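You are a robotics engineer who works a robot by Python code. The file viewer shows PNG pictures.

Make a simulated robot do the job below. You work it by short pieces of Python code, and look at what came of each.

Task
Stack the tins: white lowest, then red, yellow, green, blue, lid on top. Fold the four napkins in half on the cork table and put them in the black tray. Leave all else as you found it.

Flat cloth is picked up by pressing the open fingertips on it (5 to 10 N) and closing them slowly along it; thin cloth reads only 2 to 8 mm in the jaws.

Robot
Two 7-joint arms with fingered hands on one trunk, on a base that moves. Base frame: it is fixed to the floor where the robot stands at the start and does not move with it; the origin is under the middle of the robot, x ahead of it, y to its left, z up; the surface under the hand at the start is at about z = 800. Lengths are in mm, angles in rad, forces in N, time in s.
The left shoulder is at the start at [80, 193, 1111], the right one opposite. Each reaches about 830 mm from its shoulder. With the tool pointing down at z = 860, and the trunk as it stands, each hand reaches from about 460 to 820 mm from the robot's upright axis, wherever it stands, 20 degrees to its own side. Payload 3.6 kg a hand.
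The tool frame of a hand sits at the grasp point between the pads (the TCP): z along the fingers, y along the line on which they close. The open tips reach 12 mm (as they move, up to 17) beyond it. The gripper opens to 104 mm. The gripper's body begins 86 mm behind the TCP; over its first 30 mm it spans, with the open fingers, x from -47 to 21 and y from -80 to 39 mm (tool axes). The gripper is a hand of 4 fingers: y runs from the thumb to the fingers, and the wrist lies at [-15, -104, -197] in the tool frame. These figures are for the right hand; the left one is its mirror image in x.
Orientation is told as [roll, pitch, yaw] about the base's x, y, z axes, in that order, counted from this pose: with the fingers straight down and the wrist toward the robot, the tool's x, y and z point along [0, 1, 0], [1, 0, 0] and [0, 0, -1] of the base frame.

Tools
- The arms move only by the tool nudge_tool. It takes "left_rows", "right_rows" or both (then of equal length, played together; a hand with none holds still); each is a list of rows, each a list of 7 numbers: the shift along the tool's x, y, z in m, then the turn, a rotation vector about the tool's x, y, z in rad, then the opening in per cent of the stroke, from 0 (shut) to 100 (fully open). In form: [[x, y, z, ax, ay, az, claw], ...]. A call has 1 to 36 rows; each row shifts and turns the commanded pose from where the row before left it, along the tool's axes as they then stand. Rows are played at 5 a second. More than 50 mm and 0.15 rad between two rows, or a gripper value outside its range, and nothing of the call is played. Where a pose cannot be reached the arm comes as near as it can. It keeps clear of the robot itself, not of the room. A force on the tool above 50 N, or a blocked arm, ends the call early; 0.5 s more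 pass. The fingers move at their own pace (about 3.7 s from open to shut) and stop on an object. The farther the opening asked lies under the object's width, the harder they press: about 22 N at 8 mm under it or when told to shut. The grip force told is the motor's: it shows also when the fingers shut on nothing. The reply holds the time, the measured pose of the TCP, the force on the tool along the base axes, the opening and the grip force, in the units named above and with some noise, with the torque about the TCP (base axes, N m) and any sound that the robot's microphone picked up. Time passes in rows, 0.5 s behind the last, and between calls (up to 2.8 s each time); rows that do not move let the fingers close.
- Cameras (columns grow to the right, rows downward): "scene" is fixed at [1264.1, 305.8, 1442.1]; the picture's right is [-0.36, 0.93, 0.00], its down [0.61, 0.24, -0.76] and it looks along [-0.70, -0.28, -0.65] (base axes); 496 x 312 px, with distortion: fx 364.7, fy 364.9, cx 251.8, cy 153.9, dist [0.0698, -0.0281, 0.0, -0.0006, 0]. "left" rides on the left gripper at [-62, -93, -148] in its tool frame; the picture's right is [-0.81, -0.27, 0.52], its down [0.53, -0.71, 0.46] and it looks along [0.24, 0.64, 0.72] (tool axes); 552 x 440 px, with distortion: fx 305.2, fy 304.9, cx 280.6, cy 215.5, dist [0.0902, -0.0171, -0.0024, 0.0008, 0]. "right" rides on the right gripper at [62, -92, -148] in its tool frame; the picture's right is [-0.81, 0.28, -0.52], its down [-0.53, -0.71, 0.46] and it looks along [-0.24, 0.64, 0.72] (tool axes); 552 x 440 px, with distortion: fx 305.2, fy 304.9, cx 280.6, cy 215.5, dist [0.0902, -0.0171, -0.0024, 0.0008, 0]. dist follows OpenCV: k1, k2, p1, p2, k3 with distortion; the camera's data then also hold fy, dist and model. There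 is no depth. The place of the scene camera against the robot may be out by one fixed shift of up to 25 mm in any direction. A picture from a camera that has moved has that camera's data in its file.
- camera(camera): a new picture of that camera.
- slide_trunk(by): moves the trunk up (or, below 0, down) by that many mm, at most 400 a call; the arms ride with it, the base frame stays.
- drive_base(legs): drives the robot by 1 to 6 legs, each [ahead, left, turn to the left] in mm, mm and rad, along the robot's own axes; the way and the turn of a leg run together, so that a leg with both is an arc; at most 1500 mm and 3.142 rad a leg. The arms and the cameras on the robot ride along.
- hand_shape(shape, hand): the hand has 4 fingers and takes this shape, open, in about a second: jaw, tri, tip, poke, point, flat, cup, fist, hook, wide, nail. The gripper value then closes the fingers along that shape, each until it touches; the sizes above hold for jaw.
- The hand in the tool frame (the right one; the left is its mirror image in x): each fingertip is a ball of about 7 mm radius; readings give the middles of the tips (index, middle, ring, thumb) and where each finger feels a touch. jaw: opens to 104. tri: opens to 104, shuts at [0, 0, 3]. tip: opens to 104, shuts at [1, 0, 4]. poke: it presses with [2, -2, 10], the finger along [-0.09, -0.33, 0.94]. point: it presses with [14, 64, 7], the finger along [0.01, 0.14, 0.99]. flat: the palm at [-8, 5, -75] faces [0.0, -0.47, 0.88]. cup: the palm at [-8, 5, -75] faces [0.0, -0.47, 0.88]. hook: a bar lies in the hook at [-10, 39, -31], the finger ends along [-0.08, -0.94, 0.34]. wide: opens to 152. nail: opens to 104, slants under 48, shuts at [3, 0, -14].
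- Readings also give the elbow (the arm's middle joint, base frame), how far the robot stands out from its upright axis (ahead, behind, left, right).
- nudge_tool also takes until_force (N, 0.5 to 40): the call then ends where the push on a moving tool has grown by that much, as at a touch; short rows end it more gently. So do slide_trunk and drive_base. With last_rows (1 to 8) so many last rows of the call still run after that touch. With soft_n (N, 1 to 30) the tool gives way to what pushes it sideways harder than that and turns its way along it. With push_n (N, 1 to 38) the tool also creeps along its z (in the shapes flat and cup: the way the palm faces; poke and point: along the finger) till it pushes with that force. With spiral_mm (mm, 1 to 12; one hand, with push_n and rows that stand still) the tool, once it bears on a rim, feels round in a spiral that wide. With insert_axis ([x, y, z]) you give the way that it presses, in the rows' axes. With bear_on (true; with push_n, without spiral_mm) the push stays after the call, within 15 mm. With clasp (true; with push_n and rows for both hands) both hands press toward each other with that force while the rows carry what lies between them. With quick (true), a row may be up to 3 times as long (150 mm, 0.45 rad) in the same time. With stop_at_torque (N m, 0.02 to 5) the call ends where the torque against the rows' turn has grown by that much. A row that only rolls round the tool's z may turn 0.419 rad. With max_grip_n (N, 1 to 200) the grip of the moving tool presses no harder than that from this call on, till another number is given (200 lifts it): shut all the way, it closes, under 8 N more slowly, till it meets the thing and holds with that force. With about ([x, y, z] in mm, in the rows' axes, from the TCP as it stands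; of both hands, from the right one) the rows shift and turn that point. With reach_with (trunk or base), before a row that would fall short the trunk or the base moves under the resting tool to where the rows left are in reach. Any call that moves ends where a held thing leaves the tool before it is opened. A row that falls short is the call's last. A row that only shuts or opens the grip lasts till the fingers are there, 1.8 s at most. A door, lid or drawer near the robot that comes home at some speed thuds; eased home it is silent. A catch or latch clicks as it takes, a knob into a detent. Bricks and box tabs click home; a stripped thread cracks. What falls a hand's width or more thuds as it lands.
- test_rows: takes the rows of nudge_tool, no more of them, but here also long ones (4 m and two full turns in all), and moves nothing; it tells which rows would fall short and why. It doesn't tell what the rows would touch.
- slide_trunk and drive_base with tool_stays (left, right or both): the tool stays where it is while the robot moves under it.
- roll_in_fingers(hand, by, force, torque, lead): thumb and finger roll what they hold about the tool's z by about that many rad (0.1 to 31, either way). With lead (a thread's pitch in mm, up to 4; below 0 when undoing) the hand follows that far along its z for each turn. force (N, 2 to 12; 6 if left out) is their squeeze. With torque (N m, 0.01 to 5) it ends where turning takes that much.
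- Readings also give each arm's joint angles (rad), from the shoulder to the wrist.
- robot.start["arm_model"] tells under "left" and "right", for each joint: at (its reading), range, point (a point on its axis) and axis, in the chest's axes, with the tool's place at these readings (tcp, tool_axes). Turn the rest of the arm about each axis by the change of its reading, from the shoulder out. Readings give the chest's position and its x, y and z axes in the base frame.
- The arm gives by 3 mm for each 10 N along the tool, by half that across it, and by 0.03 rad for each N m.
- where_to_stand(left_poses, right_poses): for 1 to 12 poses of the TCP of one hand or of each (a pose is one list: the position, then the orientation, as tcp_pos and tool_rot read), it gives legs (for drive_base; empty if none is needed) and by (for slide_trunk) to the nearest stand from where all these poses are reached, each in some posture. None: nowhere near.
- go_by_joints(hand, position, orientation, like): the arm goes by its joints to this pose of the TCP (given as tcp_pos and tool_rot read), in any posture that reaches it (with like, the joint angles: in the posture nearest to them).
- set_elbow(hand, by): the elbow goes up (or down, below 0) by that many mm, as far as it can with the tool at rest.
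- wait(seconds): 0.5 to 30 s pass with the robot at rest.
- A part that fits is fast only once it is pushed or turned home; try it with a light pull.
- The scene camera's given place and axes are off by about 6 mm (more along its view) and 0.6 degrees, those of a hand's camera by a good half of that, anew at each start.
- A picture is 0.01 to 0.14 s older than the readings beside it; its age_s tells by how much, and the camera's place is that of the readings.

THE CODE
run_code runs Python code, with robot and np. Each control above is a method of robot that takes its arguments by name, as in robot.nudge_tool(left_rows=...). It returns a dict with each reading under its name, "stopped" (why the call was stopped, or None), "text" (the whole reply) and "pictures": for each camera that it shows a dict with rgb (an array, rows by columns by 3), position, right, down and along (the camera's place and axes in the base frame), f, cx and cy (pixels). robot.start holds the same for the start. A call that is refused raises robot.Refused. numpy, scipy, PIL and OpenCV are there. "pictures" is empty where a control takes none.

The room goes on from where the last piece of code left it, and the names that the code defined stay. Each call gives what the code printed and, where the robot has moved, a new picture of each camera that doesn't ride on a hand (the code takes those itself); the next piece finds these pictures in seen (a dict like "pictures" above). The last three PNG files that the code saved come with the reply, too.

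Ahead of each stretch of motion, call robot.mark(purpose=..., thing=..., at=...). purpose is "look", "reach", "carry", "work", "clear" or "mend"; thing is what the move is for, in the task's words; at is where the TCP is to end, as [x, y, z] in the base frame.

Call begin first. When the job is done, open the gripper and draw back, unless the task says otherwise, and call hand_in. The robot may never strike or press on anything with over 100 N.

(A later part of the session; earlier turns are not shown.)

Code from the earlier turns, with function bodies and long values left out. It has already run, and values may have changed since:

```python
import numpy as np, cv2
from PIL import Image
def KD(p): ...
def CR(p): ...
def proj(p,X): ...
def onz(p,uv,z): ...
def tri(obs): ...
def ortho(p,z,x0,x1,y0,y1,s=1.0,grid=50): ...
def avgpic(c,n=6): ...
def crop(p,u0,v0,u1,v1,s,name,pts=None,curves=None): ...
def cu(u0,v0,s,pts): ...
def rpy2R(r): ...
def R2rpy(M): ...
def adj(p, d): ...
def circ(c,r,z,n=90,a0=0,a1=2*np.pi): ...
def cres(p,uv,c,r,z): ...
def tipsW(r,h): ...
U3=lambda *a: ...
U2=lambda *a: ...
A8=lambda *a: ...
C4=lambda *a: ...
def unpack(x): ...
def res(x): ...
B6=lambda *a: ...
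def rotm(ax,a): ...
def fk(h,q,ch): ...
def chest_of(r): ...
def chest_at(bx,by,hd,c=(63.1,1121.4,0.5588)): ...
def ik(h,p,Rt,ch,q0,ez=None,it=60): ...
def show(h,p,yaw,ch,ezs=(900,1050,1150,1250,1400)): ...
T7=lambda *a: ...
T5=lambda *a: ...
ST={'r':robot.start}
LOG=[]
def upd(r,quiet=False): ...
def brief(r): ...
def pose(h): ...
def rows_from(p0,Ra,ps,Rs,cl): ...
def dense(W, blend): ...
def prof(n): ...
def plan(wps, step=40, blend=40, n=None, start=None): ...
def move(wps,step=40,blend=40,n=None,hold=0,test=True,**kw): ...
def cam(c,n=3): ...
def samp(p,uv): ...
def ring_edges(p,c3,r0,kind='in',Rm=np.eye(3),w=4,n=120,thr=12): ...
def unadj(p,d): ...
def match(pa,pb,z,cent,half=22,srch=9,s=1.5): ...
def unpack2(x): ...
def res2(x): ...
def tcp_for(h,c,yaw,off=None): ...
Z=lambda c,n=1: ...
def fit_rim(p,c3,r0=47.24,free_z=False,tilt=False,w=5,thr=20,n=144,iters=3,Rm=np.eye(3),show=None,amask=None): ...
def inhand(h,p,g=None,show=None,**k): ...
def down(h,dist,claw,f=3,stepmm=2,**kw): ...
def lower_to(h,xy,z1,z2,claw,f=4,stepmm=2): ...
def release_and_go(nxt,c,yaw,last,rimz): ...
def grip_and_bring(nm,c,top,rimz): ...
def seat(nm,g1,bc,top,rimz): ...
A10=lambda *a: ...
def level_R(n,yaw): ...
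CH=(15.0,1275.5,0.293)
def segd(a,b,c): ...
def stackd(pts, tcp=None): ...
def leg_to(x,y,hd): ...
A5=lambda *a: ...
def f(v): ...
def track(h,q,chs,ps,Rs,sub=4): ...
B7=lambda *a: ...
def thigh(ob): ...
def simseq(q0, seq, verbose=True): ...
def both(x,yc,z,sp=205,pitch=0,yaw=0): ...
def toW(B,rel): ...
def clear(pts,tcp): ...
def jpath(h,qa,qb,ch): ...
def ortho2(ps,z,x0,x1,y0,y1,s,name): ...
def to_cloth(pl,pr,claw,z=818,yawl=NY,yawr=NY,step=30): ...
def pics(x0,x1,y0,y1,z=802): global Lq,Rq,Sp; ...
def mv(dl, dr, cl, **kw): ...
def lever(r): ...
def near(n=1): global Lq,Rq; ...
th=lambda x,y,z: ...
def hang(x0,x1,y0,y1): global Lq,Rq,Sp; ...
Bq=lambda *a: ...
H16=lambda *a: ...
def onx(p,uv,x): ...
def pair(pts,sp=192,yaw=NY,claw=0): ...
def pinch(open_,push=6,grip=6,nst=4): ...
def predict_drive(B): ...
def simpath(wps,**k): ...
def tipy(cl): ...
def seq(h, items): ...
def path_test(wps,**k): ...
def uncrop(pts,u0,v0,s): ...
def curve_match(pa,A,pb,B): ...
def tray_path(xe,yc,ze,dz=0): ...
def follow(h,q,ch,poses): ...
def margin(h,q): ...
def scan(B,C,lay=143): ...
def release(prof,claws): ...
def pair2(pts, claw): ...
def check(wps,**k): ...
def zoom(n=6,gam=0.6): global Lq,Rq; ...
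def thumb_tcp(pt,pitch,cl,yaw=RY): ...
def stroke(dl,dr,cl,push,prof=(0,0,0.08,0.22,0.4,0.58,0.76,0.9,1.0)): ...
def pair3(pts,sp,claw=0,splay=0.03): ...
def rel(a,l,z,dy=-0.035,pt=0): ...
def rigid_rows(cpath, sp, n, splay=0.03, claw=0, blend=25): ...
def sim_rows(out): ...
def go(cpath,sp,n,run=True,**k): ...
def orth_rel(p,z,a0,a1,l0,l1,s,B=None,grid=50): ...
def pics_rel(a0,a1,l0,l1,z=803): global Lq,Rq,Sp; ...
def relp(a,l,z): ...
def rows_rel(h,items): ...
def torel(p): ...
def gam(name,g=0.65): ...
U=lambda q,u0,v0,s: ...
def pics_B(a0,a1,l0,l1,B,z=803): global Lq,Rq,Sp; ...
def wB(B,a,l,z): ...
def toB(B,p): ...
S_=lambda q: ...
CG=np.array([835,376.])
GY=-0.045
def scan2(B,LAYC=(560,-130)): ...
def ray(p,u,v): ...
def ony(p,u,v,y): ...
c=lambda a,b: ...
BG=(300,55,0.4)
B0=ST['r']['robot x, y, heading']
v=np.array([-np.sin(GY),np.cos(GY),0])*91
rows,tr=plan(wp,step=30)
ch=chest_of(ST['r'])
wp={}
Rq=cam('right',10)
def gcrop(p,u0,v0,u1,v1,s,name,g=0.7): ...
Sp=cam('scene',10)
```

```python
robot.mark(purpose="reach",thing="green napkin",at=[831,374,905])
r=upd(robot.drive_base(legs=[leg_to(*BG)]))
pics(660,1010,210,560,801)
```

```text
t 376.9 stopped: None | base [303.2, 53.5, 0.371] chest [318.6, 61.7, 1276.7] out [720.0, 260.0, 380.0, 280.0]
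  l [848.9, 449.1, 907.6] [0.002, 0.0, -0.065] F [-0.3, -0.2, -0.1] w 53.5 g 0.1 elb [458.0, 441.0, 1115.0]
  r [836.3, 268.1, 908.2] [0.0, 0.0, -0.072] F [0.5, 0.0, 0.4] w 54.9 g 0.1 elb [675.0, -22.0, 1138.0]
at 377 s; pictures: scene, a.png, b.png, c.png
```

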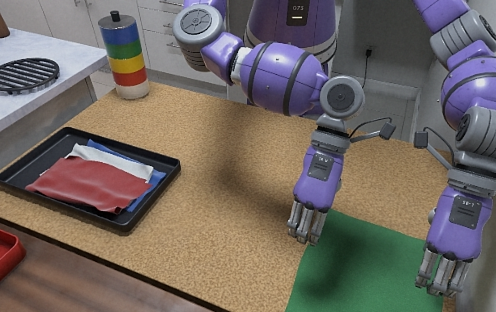

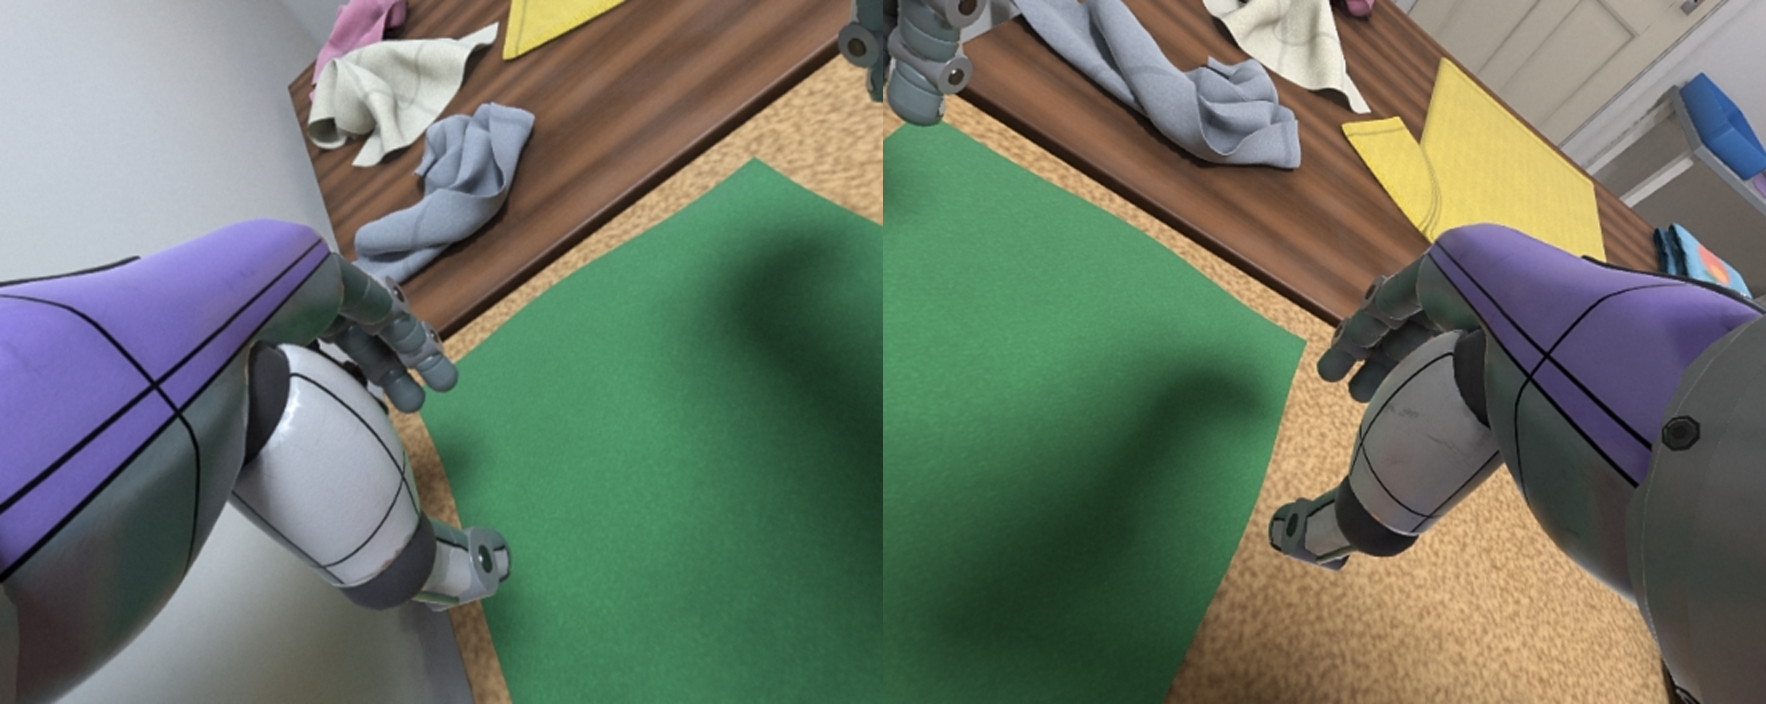

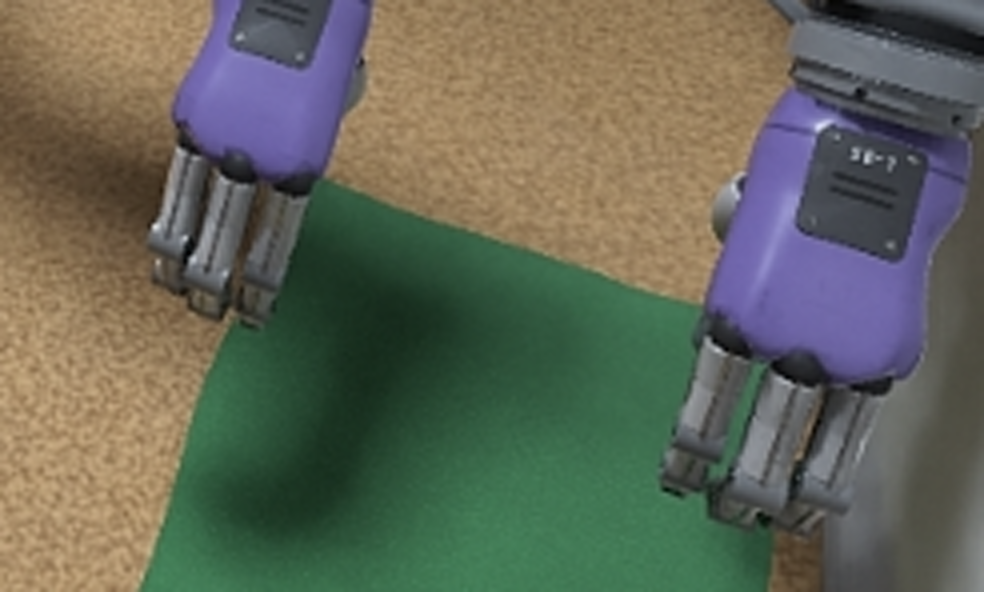

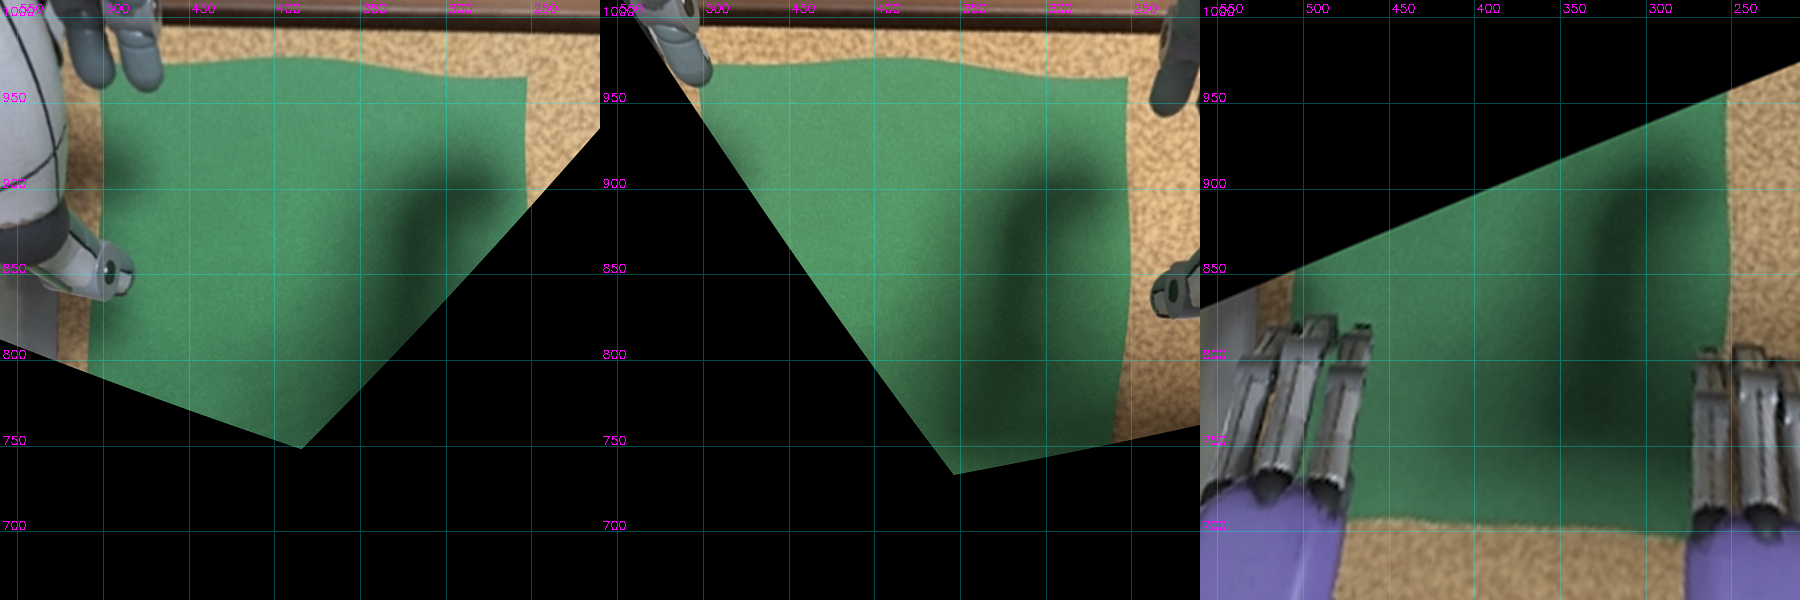

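```python
for i,l in enumerate(LOG):
    if 'left_tcp_pos' in l and 99<=l['time_s']<=300 and min(l['left_tcp_pos'][2],l['right_tcp_pos'][2])<830:
        s='%d t%.1f '%(i,l['time_s'])
        for h in ('left','right'):
            F=np.array(l[h+'_ft_force']);T=np.array(l[h+'_torque']); Rm=rpy2R(l[h+'_tool_rot']); lv=1000*(T@Rm[:,0]+0.012*F@Rm[:,1])/max(F[2],.5)
            s+='| %s %s z%.1f p%.3f r%.3f F%.1f lv%.0f w%.1f g%.1f '%(l[h+'_shape'][0],np.round(l[h+'_tcp_pos'][:2]).astype(int),l[h+'_tcp_pos'][2],l[h+'_tool_rot'][1],l[h+'_tool_rot'][0],F[2],lv,l[h+'_grip_width'],l[h+'_grasp_force'])
        print(s)
```

```text
50 t109.4 | j [430 211] z818.6 p-0.012 r-0.005 F0.3 lv82 w36.8 g0.1 | j [421  18] z817.9 p-0.017 r0.000 F0.3 lv14 w36.4 g0.0 
51 t110.9 | j [431 210] z812.7 p-0.010 r-0.007 F10.0 lv30 w35.3 g0.0 | j [422  18] z812.2 p-0.014 r0.002 F7.1 lv26 w38.1 g0.0 
52 t112.0 | j [432 210] z812.7 p0.012 r-0.002 F5.7 lv-16 w35.3 g0.1 | j [424  18] z811.9 p0.010 r-0.002 F6.9 lv-24 w31.8 g0.1 
53 t113.5 | j [433 210] z811.8 p0.009 r0.000 F0.5 lv-55 w23.4 g7.7 | j [424  18] z812.0 p0.014 r-0.002 F0.4 lv-3 w17.5 g14.7 
54 t114.4 | j [433 210] z812.7 p0.011 r-0.002 F2.6 lv-23 w22.8 g0.0 | j [424  17] z812.4 p0.014 r-0.002 F1.1 lv22 w24.1 g0.0 
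55 t116.1 | j [446 210] z814.7 p0.002 r0.002 F0.3 lv42 w53.5 g0.1 | j [432  18] z815.8 p0.002 r0.002 F0.3 lv12 w53.5 g0.0 
56 t117.6 | j [447 210] z812.1 p-0.005 r0.002 F9.5 lv7 w54.2 g0.0 | j [432  18] z811.7 p-0.002 r0.003 F9.6 lv2 w54.9 g0.0 
57 t119.7 | j [449 210] z812.3 p-0.012 r0.002 F7.7 lv-21 w31.5 g4.7 | j [435  19] z812.4 p-0.009 r0.007 F6.7 lv-13 w32.2 g4.8 
58 t123.3 | j [448 210] z812.0 p-0.023 r0.002 F4.9 lv-3 w6.3 g5.9 | j [432  19] z812.7 p-0.023 r0.002 F5.2 lv17 w1.8 g6.5 
59 t124.2 | j [448 210] z811.9 p-0.023 r0.002 F5.1 lv-3 w3.1 g13.8 | j [433  19] z812.5 p-0.026 r0.003 F3.7 lv4 w0.0 g14.0 
65 t136.6 | j [649 195] z822.0 p-0.121 r-0.002 F0.0 lv-62 w53.2 g0.1 | j [634   4] z822.6 p-0.124 r-0.002 F0.3 lv102 w52.8 g0.1 
66 t138.2 | j [690 193] z821.7 p-0.134 r-0.005 F0.2 lv-22 w53.2 g0.1 | j [681   3] z821.7 p-0.138 r0.005 F0.2 lv81 w52.8 g0.1 
68 t142.0 | j [550 199] z819.3 p-0.002 r0.003 F0.3 lv81 w37.4 g0.1 | j [533   7] z818.8 p0.000 r-0.002 F0.4 lv59 w33.6 g0.0 
69 t143.3 | j [551 198] z812.4 p-0.009 r0.004 F5.8 lv-19 w36.4 g0.0 | j [533   7] z812.2 p-0.005 r0.000 F6.7 lv-8 w33.9 g0.1 
70 t145.9 | j [550 198] z813.6 p-0.009 r0.004 F6.5 lv-1 w0.0 g5.6 | j [533   8] z814.0 p-0.003 r0.000 F7.3 lv1 w0.0 g5.8 
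71 t146.6 | j [550 198] z813.3 p-0.007 r0.002 F6.0 lv2 w0.0 g13.0 | j [533   9] z813.4 p-0.003 r0.002 F5.1 lv-8 w0.0 g13.9 
73 t153.4 | j [436 202] z819.5 p0.004 r0.000 F0.0 lv47 w0.0 g14.1 | j [428  10] z819.0 p0.003 r-0.002 F0.4 lv29 w0.0 g13.8 
74 t155.4 | j [436 202] z819.5 p0.005 r-0.002 F0.2 lv63 w37.4 g0.1 | j [428  10] z819.0 p0.005 r-0.002 F0.3 lv36 w37.8 g0.1 
76 t157.4 | j [444 200] z819.0 p-0.003 r0.002 F0.2 lv15 w36.0 g0.1 | j [440  12] z818.6 p-0.004 r0.002 F0.2 lv-2 w36.4 g0.0 
77 t158.7 | j [445 200] z812.3 p-0.009 r-0.002 F7.8 lv-24 w36.4 g0.2 | j [440  13] z812.1 p-0.003 r-0.003 F6.2 lv-28 w36.8 g0.2 
78 t161.0 | j [444 200] z812.0 p0.002 r-0.002 F3.9 lv9 w4.5 g6.0 | j [440  13] z813.0 p0.000 r-0.002 F3.5 lv12 w0.0 g6.0 
79 t161.7 | j [444 199] z812.3 p0.000 r-0.002 F3.9 lv4 w2.1 g11.3 | j [440  13] z813.0 p0.000 r0.000 F3.8 lv11 w0.0 g11.9 
82 t174.5 | j [ 752 -164] z823.0 p0.000 r-0.002 F0.3 lv25 w2.4 g11.9 | j [ 747 -352] z824.0 p-0.005 r0.002 F0.2 lv40 w0.0 g12.5 
83 t175.6 | j [ 751 -163] z822.9 p0.002 r-0.002 F0.1 lv85 w34.3 g0.2 | j [ 747 -352] z824.0 p-0.003 r0.002 F0.2 lv17 w32.9 g0.0 
85 t178.9 | j [ 797 -180] z826.0 p0.115 r0.005 F0.1 lv15 w34.6 g0.0 | j [ 762 -351] z884.5 p0.005 r-0.002 F0.1 lv19 w33.2 g0.0 
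86 t180.7 | j [ 797 -180] z820.4 p0.113 r0.003 F1.1 lv-3 w35.3 g0.0 | j [ 762 -351] z884.4 p0.005 r-0.002 F0.1 lv107 w33.2 g0.1 
87 t182.3 | j [ 815 -180] z820.3 p0.113 r0.004 F2.3 lv-8 w35.3 g0.0 | j [ 762 -351] z884.5 p0.005 r-0.002 F0.2 lv83 w33.2 g0.0 
88 t184.2 | j [ 800 -170] z824.1 p0.005 r-0.002 F0.1 lv38 w64.0 g0.1 | j [ 762 -351] z884.5 p0.005 r-0.002 F0.3 lv83 w33.2 g0.1 
89 t185.3 | j [ 801 -171] z817.5 p0.002 r-0.003 F3.9 lv-35 w63.7 g0.1 | j [ 762 -351] z884.7 p0.005 r-0.002 F0.1 lv-24 w33.2 g0.0 
90 t186.8 | j [ 814 -172] z816.8 p-0.003 r-0.002 F3.1 lv-59 w92.0 g0.1 | j [ 762 -351] z884.5 p0.005 r-0.002 F0.3 lv39 w33.2 g0.0 
91 t189.7 | j [ 832 -174] z817.7 p-0.028 r0.002 F7.3 lv31 w37.1 g0.9 | j [ 762 -351] z884.7 p0.005 r-0.002 F0.1 lv86 w33.2 g0.0 
93 t194.7 | j [ 775 -162] z818.0 p0.004 r0.004 F0.8 lv12 w57.0 g0.0 | j [ 762 -351] z884.5 p0.005 r-0.002 F0.6 lv48 w33.2 g0.1 
94 t196.1 | j [ 776 -163] z817.1 p-0.016 r0.000 F9.1 lv21 w57.0 g0.2 | j [ 762 -351] z884.4 p0.005 r-0.002 F-0.1 lv20 w33.2 g0.1 
95 t198.4 | j [ 794 -165] z816.1 p-0.023 r0.005 F7.5 lv-31 w95.9 g0.8 | j [ 762 -351] z884.7 p0.005 r-0.002 F0.3 lv-3 w33.2 g0.0 
96 t202.3 | j [832 194] z812.9 p0.009 r-0.002 F0.1 lv20 w54.9 g0.1 | j [827   3] z818.3 p0.000 r0.000 F0.0 lv153 w54.2 g0.1 
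97 t203.8 | j [833 194] z812.1 p-0.004 r-0.004 F8.4 lv-24 w54.2 g0.1 | j [827   3] z812.1 p-0.005 r0.000 F7.0 lv-0 w54.9 g0.0 
98 t204.8 | j [833 194] z812.2 p-0.009 r0.000 F7.7 lv3 w55.3 g0.1 | j [827   3] z811.9 p-0.002 r0.000 F8.4 lv11 w55.6 g0.1 
99 t206.7 | j [833 194] z811.8 p-0.009 r-0.002 F8.1 lv18 w36.4 g5.0 | j [826   4] z811.9 p-0.003 r0.002 F7.5 lv2 w39.5 g4.7 
100 t210.6 | j [834 193] z811.9 p-0.023 r-0.002 F9.0 lv8 w5.2 g6.5 | j [828   3] z811.3 p-0.019 r0.003 F5.9 lv-12 w13.3 g6.4 
101 t212.0 | j [834 193] z812.4 p-0.021 r-0.004 F5.0 lv1 w1.0 g13.4 | j [827   4] z812.5 p-0.016 r0.002 F5.3 lv5 w5.2 g12.5 
103 t216.3 | j [834 193] z893.4 p-0.002 r0.000 F-0.4 lv-129 w1.0 g12.5 | j [797  26] z816.1 p0.000 r-0.005 F0.2 lv76 w38.1 g0.0 
104 t219.2 | j [834 193] z893.3 p-0.002 r0.000 F-0.4 lv-62 w1.0 g12.7 | j [797  27] z816.3 p-0.002 r-0.004 F4.4 lv-11 w0.0 g14.1 
106 t226.0 | j [691 196] z819.0 p-0.002 r-0.002 F0.0 lv-41 w1.0 g12.9 | j [684   9] z817.8 p-0.002 r0.000 F1.2 lv57 w0.0 g14.2 
107 t228.2 | j [691 196] z820.9 p0.002 r0.007 F0.0 lv-21 w22.4 g0.0 | j [676   6] z820.3 p-0.002 r-0.002 F0.2 lv62 w32.5 g0.2 
108 t229.7 | j [688 195] z812.7 p-0.026 r-0.003 F6.4 lv21 w24.1 g0.0 | j [676   7] z812.6 p-0.023 r0.002 F6.7 lv32 w35.0 g0.0 
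109 t233.5 | j [688 195] z813.4 p-0.019 r-0.002 F5.6 lv4 w0.0 g5.9 | j [677   7] z813.1 p-0.017 r0.000 F4.2 lv10 w0.0 g5.8 
110 t234.4 | j [688 194] z813.0 p-0.017 r-0.004 F3.2 lv-9 w0.0 g14.5 | j [677   8] z813.4 p-0.019 r0.002 F3.3 lv0 w0.0 g14.2 
114 t246.3 | j [ 764 -174] z829.2 p-0.002 r0.000 F0.2 lv85 w0.0 g14.0 | j [ 758 -360] z829.3 p-0.003 r0.002 F1.1 lv39 w0.0 g14.0 
117 t255.3 | j [540 472] z817.0 p-0.009 r-0.002 F0.2 lv-43 w61.6 g0.2 | j [531 287] z817.1 p-0.005 r0.002 F0.3 lv130 w62.6 g0.0 
118 t256.6 | j [542 472] z811.6 p-0.009 r0.000 F9.5 lv0 w62.3 g0.1 | j [531 286] z811.9 p-0.005 r0.002 F10.2 lv9 w62.6 g0.1 
119 t261.9 | j [543 472] z811.3 p-0.019 r0.000 F6.8 lv-2 w5.2 g6.3 | j [533 287] z811.5 p-0.023 r0.002 F4.8 lv-20 w26.2 g6.3 
120 t264.2 | j [542 472] z811.3 p-0.009 r0.002 F7.0 lv-5 w47.6 g3.9 | j [530 287] z811.9 p-0.002 r0.003 F4.5 lv-27 w60.9 g0.1 
124 t274.3 | t [476 472] z821.5 p-0.298 r0.000 F0.5 lv106 w37.1 g0.0 | t [476 287] z822.1 p-0.295 r0.000 F0.2 lv64 w41.3 g0.0 
125 t276.6 | t [426 475] z818.8 p-0.307 r0.002 F13.2 lv22 w41.6 g0.0 | t [434 288] z817.7 p-0.300 r0.007 F14.6 lv23 w38.5 g0.0 
126 t280.9 | t [522 472] z818.3 p0.007 r-0.002 F0.2 lv-28 w30.4 g0.1 | t [526 288] z821.7 p-0.005 r-0.007 F0.1 lv61 w42.3 g0.0 
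127 t282.4 | t [523 472] z812.3 p-0.010 r-0.003 F9.2 lv26 w31.1 g6.9 | t [526 288] z812.5 p-0.002 r-0.005 F8.2 lv34 w40.9 g0.1 
128 t283.7 | t [523 472] z811.5 p0.012 r-0.002 F4.8 lv-9 w26.6 g0.5 | t [526 289] z812.4 p0.009 r0.002 F5.9 lv-25 w41.3 g0.1 
129 t288.6 | t [526 471] z812.9 p0.000 r-0.002 F7.6 lv-19 w0.0 g6.3 | t [527 289] z812.5 p0.005 r-0.003 F7.3 lv12 w0.0 g6.0 
131 t292.6 | t [523 472] z859.4 p0.007 r0.000 F-0.2 lv-46 w0.0 g9.0 | t [534 305] z814.5 p0.002 r0.004 F0.2 lv107 w27.3 g0.0 
132 t294.0 | t [523 472] z859.2 p0.007 r0.000 F-0.3 lv-46 w0.0 g9.4 | t [533 314] z813.3 p0.002 r0.004 F-0.3 lv-17 w14.3 g9.2
at 377 s; pictures: none, as the robot has not moved
```

```python
def lever(r):
    o={}
    for h in ('left','right'):
        F=np.array(r[h+'_ft_force']);T=np.array(r[h+'_torque']); Rm=rpy2R(r[h+'_tool_rot'])
        o[h]=(round(F[2],1),round(1000*(T@Rm[:,0]+0.012*F@Rm[:,1])/max(F[2],.5)))
    return o
GY=-0.049
wp={'left':[((839.5,468,850),[0,-0.008,GY],53),((839.5,468,815.5),[0,-0.008,GY],53)],
    'right':[((830.5,287,850),[0,-0.003,GY],53),((830.5,287,815.5),[0,-0.003,GY],53)]}
check(wp,step=22,blend=25)
robot.mark(purpose="reach",thing="green napkin",at=[835,378,812])
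r=move(wp,step=22,blend=25)
r=upd(robot.nudge_tool(left_rows=Z(53,4),right_rows=Z(53,4),push_n=8)); print(lever(r))
near(3)
```

```text
7 rows; spacing 181..181 every row is in reach
left end elbow [ 468.  413. 1096.] stack clearance 632 elbow ymax 440 err 0.0
right end elbow [ 640.   17. 1105.] stack clearance 296 elbow ymax 17 err 0.0
t 378.7 stopped: None | base [303.2, 53.7, 0.372] chest [318.5, 61.4, 1276.7] out [720.0, 260.0, 340.0, 260.0]
  l [839.4, 467.5, 815.8] [-0.005, -0.007, -0.047] F [-0.3, 0.0, 0.0] w 53.5 g 0.1 elb [468.0, 412.0, 1095.0]
  r [829.7, 287.0, 815.7] [0.002, -0.003, -0.045] F [0.5, -0.4, 0.2] w 54.9 g 0.0 elb [638.0, 15.0, 1102.0]
   + left joints allow a turn about the tool's z of : [0.0, -1.047]
   + right joints allow a turn about the tool's z of : [0.349, -1.047]
t 380.0 stopped: None | base [303.2, 53.7, 0.372] chest [317.1, 60.4, 1276.9] out [720.0, 260.0, 340.0, 260.0]
  l [840.2, 467.4, 812.0] [-0.003, -0.005, -0.047] F [-0.5, 0.2, 10.4] w 55.6 g 0.1 elb [474.0, 406.0, 1098.0]
  r [830.5, 287.2, 812.0] [0.003, -0.003, -0.045] F [1.5, -0.2, 10.8] w 55.6 g 0.0 elb [635.0, 18.0, 1101.0]
   + left_mean force : [-0.44, 0.27, 5.81]
   + left_touch : [None, None, None, [-3.3, -41.3, 11.7]]
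   + right_mean force : [0.97, -0.29, 6.44]
   + right_touch : [None, None, None, [3.5, -39.6, 11.1]]
   + left joints allow a turn about the tool's z of : [0.0, 0.0]
   + right joints allow a turn about the tool's z of : [0.349, -1.047]
{'left': (np.float64(10.4), 34), 'right': (np.float64(10.8), 23)}
at 380 s; pictures: scene, a.png
```

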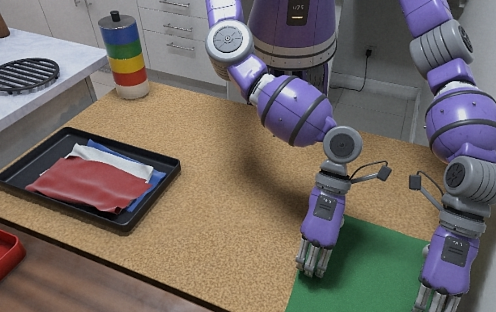

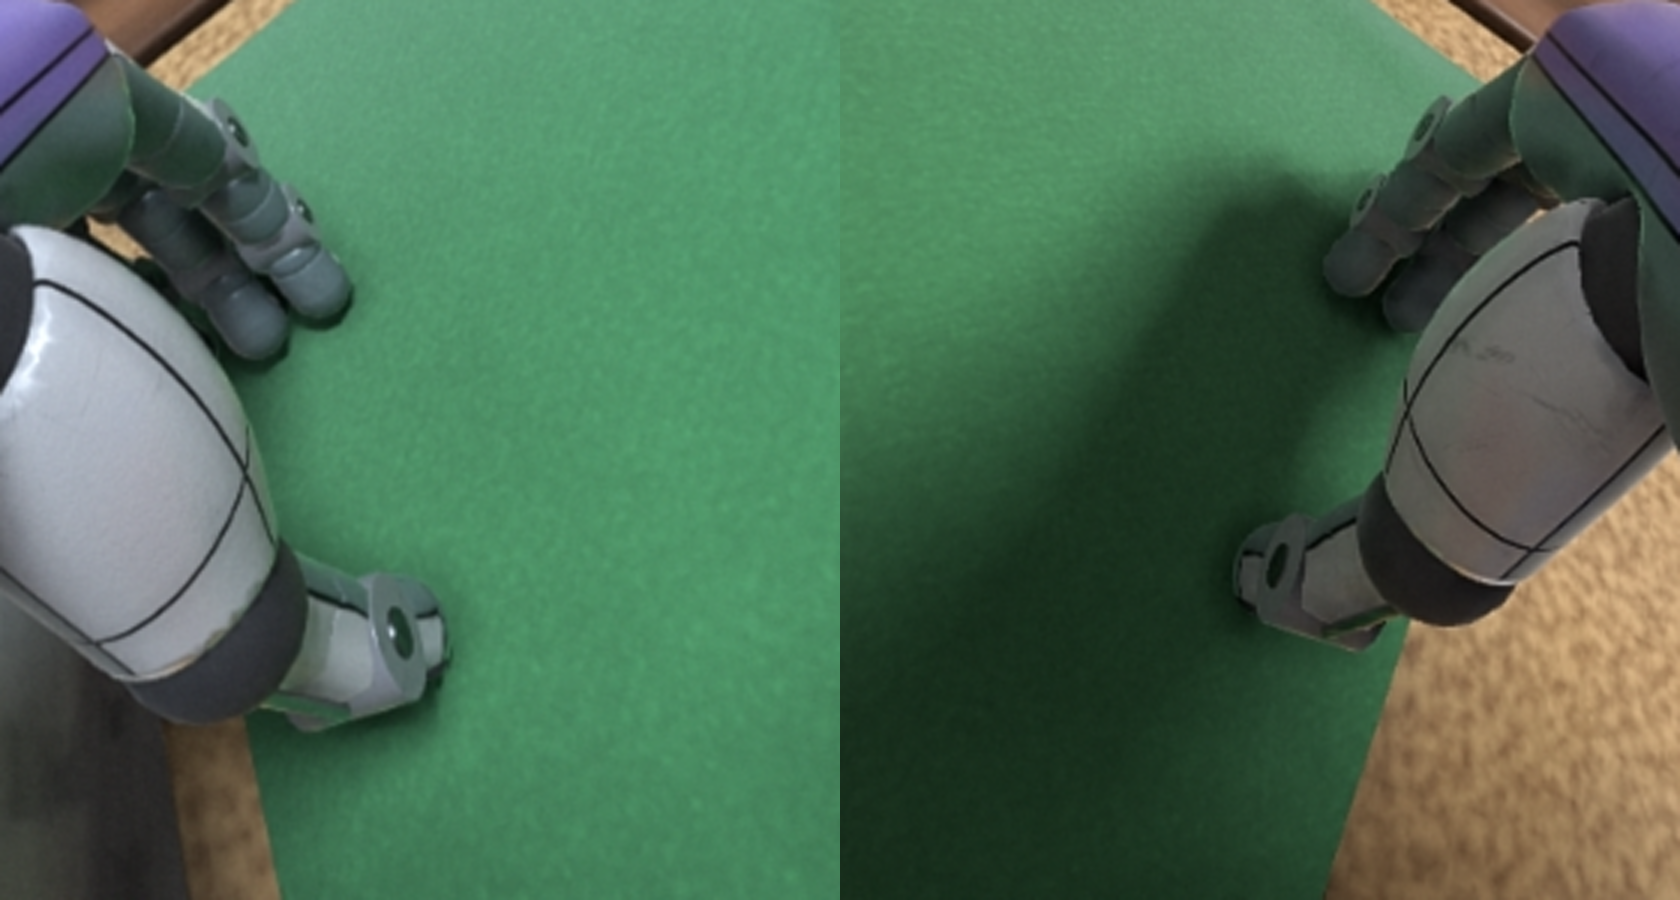

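```python
robot.mark(purpose="work",thing="green napkin",at=[835,378,812])
r=upd(robot.nudge_tool(left_rows=[[0,0,0,0.009,0,0,53]]+Z(53,1),right_rows=[[0,0,0,0.006,0,0,53]]+Z(53,1),push_n=8)); lv=lever(r); print(lv)
if all(abs(v[1])<=20 for v in lv.values()):
    r=upd(robot.nudge_tool(left_rows=Z(0),right_rows=Z(0),push_n=8,max_grip_n=5)); print(lever(r))
near(3)
```

```text
t 380.9 stopped: None | base [303.2, 53.7, 0.372] chest [317.4, 60.9, 1276.6] out [720.0, 260.0, 340.0, 260.0]
  l [840.0, 467.8, 812.1] [-0.002, -0.007, -0.045] F [-1.3, 0.9, 7.6] w 55.3 g 0.0 elb [473.0, 407.0, 1097.0]
  r [830.5, 287.1, 812.3] [0.0, -0.003, -0.045] F [0.4, -0.2, 6.3] w 54.9 g 0.1 elb [636.0, 18.0, 1101.0]
   + left joints allow a turn about the tool's z of : [0.0, 0.0]
   + right joints allow a turn about the tool's z of : [0.349, -1.047]
{'left': (np.float64(7.6), 9), 'right': (np.float64(6.3), -10)}
t 382.8 stopped: None | base [303.1, 53.7, 0.372] chest [317.2, 60.7, 1276.7] out [720.0, 260.0, 340.0, 260.0]
  l [839.5, 468.0, 811.8] [-0.005, 0.002, -0.045] F [-3.3, -0.2, 8.9] w 38.1 g 5.4 elb [475.0, 406.1, 1099.0]
  r [830.6, 286.8, 811.6] [0.002, -0.002, -0.045] F [0.9, -0.3, 4.4] w 38.8 g 5.6 elb [635.0, 18.0, 1101.0]
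   + left joints allow a turn about the tool's z of : [0.0, 0.0]
   + right joints allow a turn about the tool's z of : [0.349, -1.047]
{'left': (np.float64(8.9), 12), 'right': (np.float64(4.4), 8)}
at 383 s; pictures: scene, a.png
```

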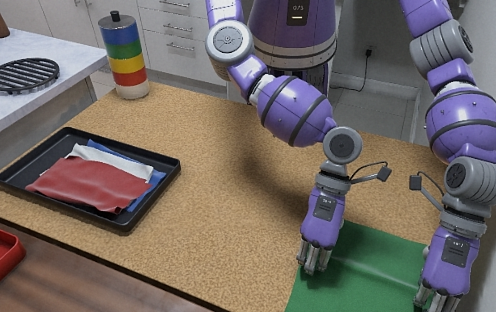

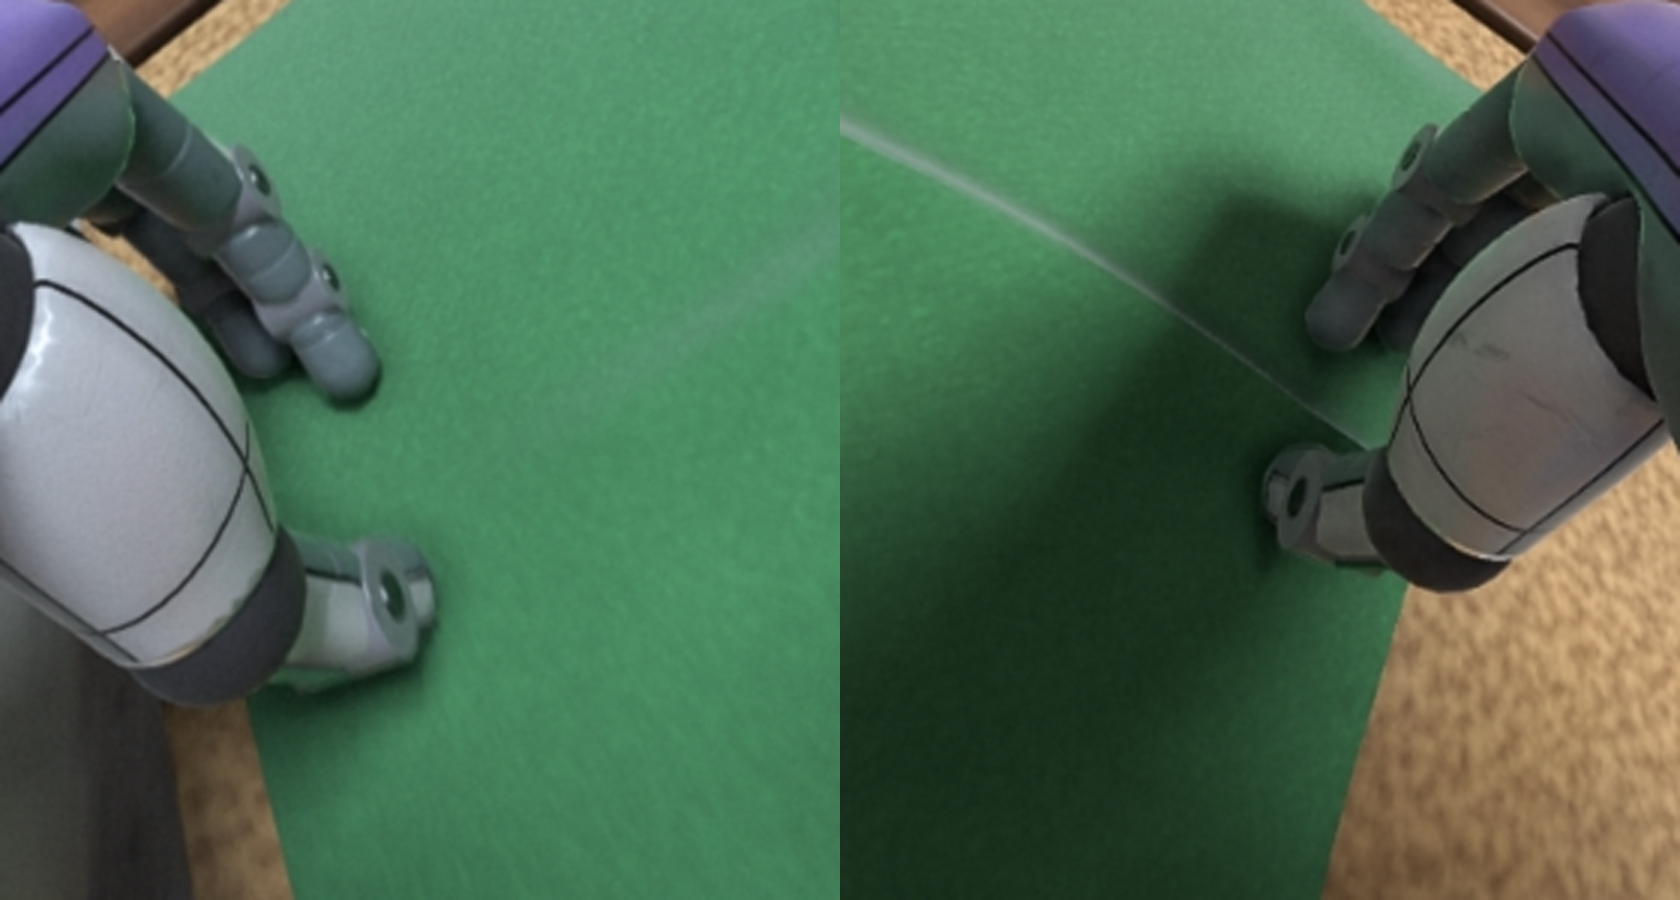

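```python
for h in ('left','right'): print(h,ST['r'][h+'_fingertips'],ST['r'].get(h+'_touch'))
pics(660,1010,210,560,801)
near(5)
```

```text
left [[-5.9, 14.1, 3.1], [11.5, 29.0, 3.2], [27.9, 19.5, 1.0], [-0.1, -30.7, 2.6]] None
right [[6.3, 20.4, 2.5], [-11.5, 31.0, 3.0], [-27.1, 22.5, -0.2], [0.9, -22.4, 2.8]] None
at 383 s; pictures: b.png, c.png, a.png
```

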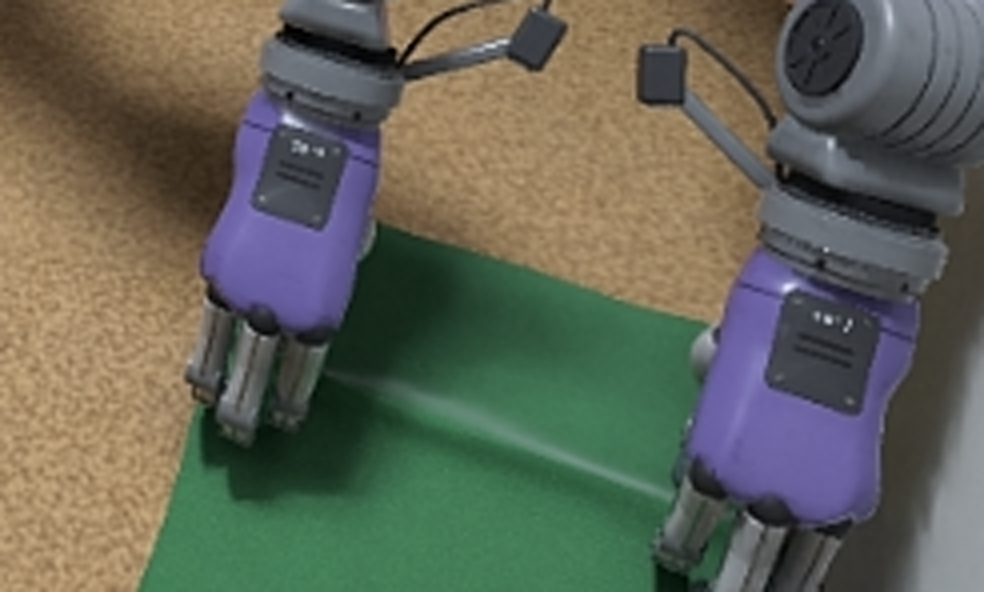

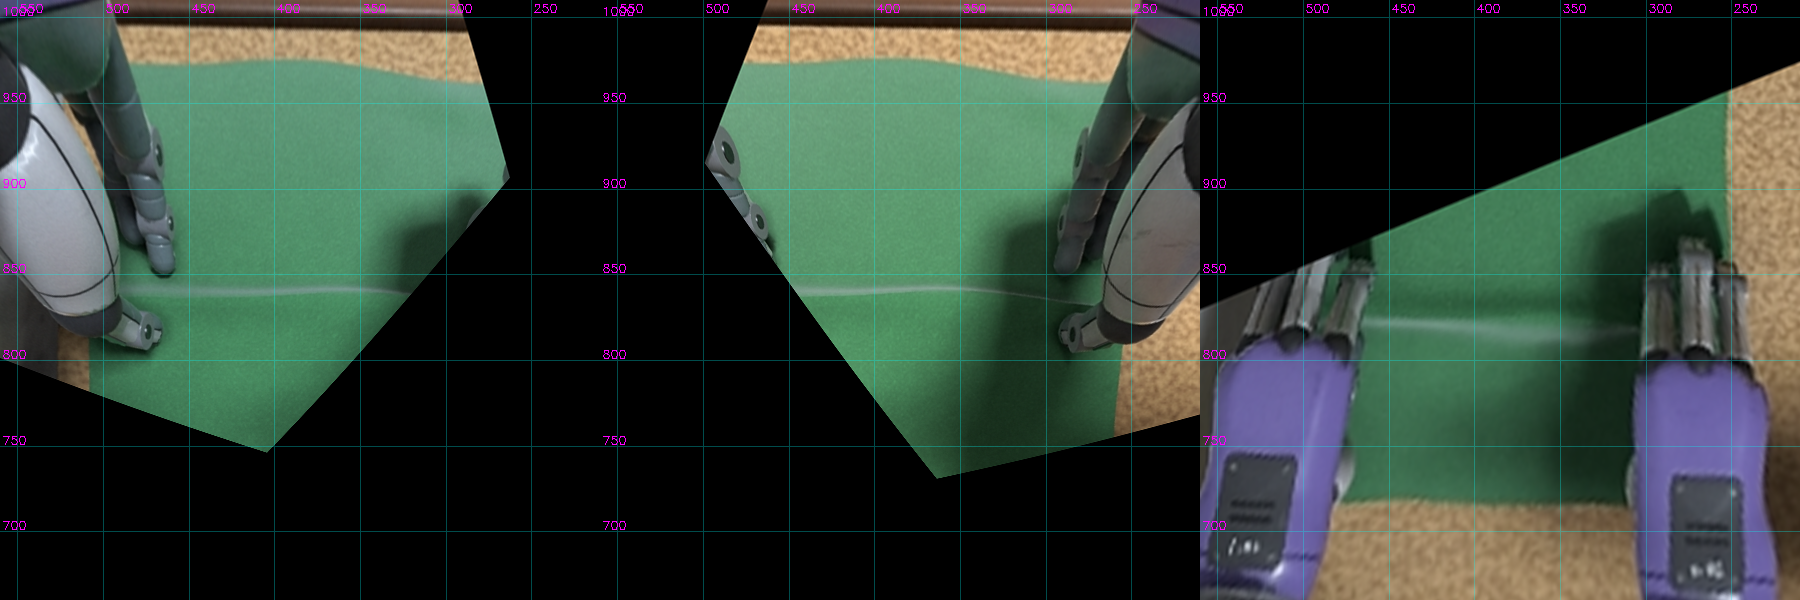

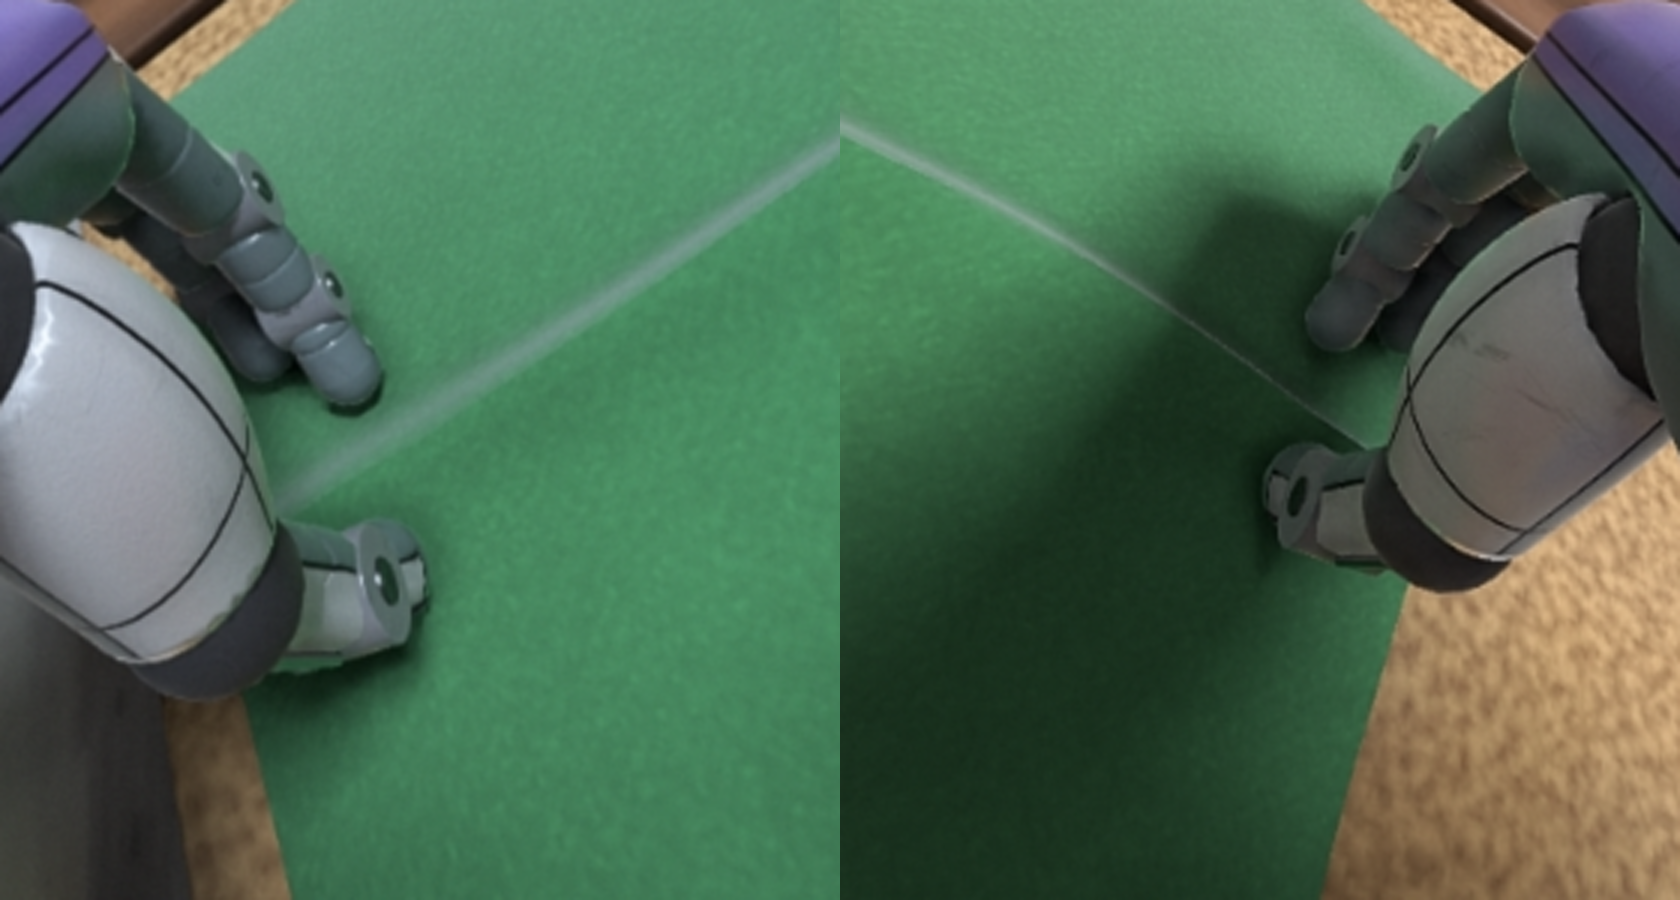

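```python
rw=[[0,0,0,-0.004,0,0,0]]*2+Z(0,10)
r=upd(robot.nudge_tool(left_rows=rw,right_rows=rw,push_n=6,max_grip_n=6)); print(lever(r))
for h in ('left','right'): print(h,r[h+'_fingertips'])
pics(660,1010,210,560,801); near(3)
```

```text
t 386.3 stopped: None | base [303.2, 53.7, 0.372] chest [318.1, 60.8, 1276.7] out [710.0, 260.0, 340.0, 260.0]
  l [841.4, 467.3, 811.5] [-0.002, -0.012, -0.045] F [1.4, 0.4, 6.6] w 8.4 g 6.6 elb [473.0, 407.0, 1096.0]
  r [832.8, 286.5, 810.9] [0.0, -0.014, -0.045] F [2.7, -0.3, 5.4] w 19.9 g 6.1 elb [635.0, 19.0, 1101.0]
   + left_mean force : [0.07, 0.58, 5.6]
   + left_touch : [None, None, None, [-4.4, -14.5, 10.2]]
   + right_mean force : [2.77, -0.48, 5.9]
   + left joints allow a turn about the tool's z of : [0.0, 0.0]
   + right joints allow a turn about the tool's z of : [0.349, -1.047]
{'left': (np.float64(6.6), 5), 'right': (np.float64(5.4), -9)}
left [[-5.9, 1.8, 2.8], [11.0, 12.4, 3.5], [28.7, 4.6, 1.1], [-1.0, -11.6, 2.6]]
right [[5.8, 10.0, 2.8], [-11.4, 20.7, 3.2], [-27.6, 13.0, 0.2], [1.1, -9.2, 0.8]]
at 386 s; pictures: scene, b.png, c.png, a.png
```

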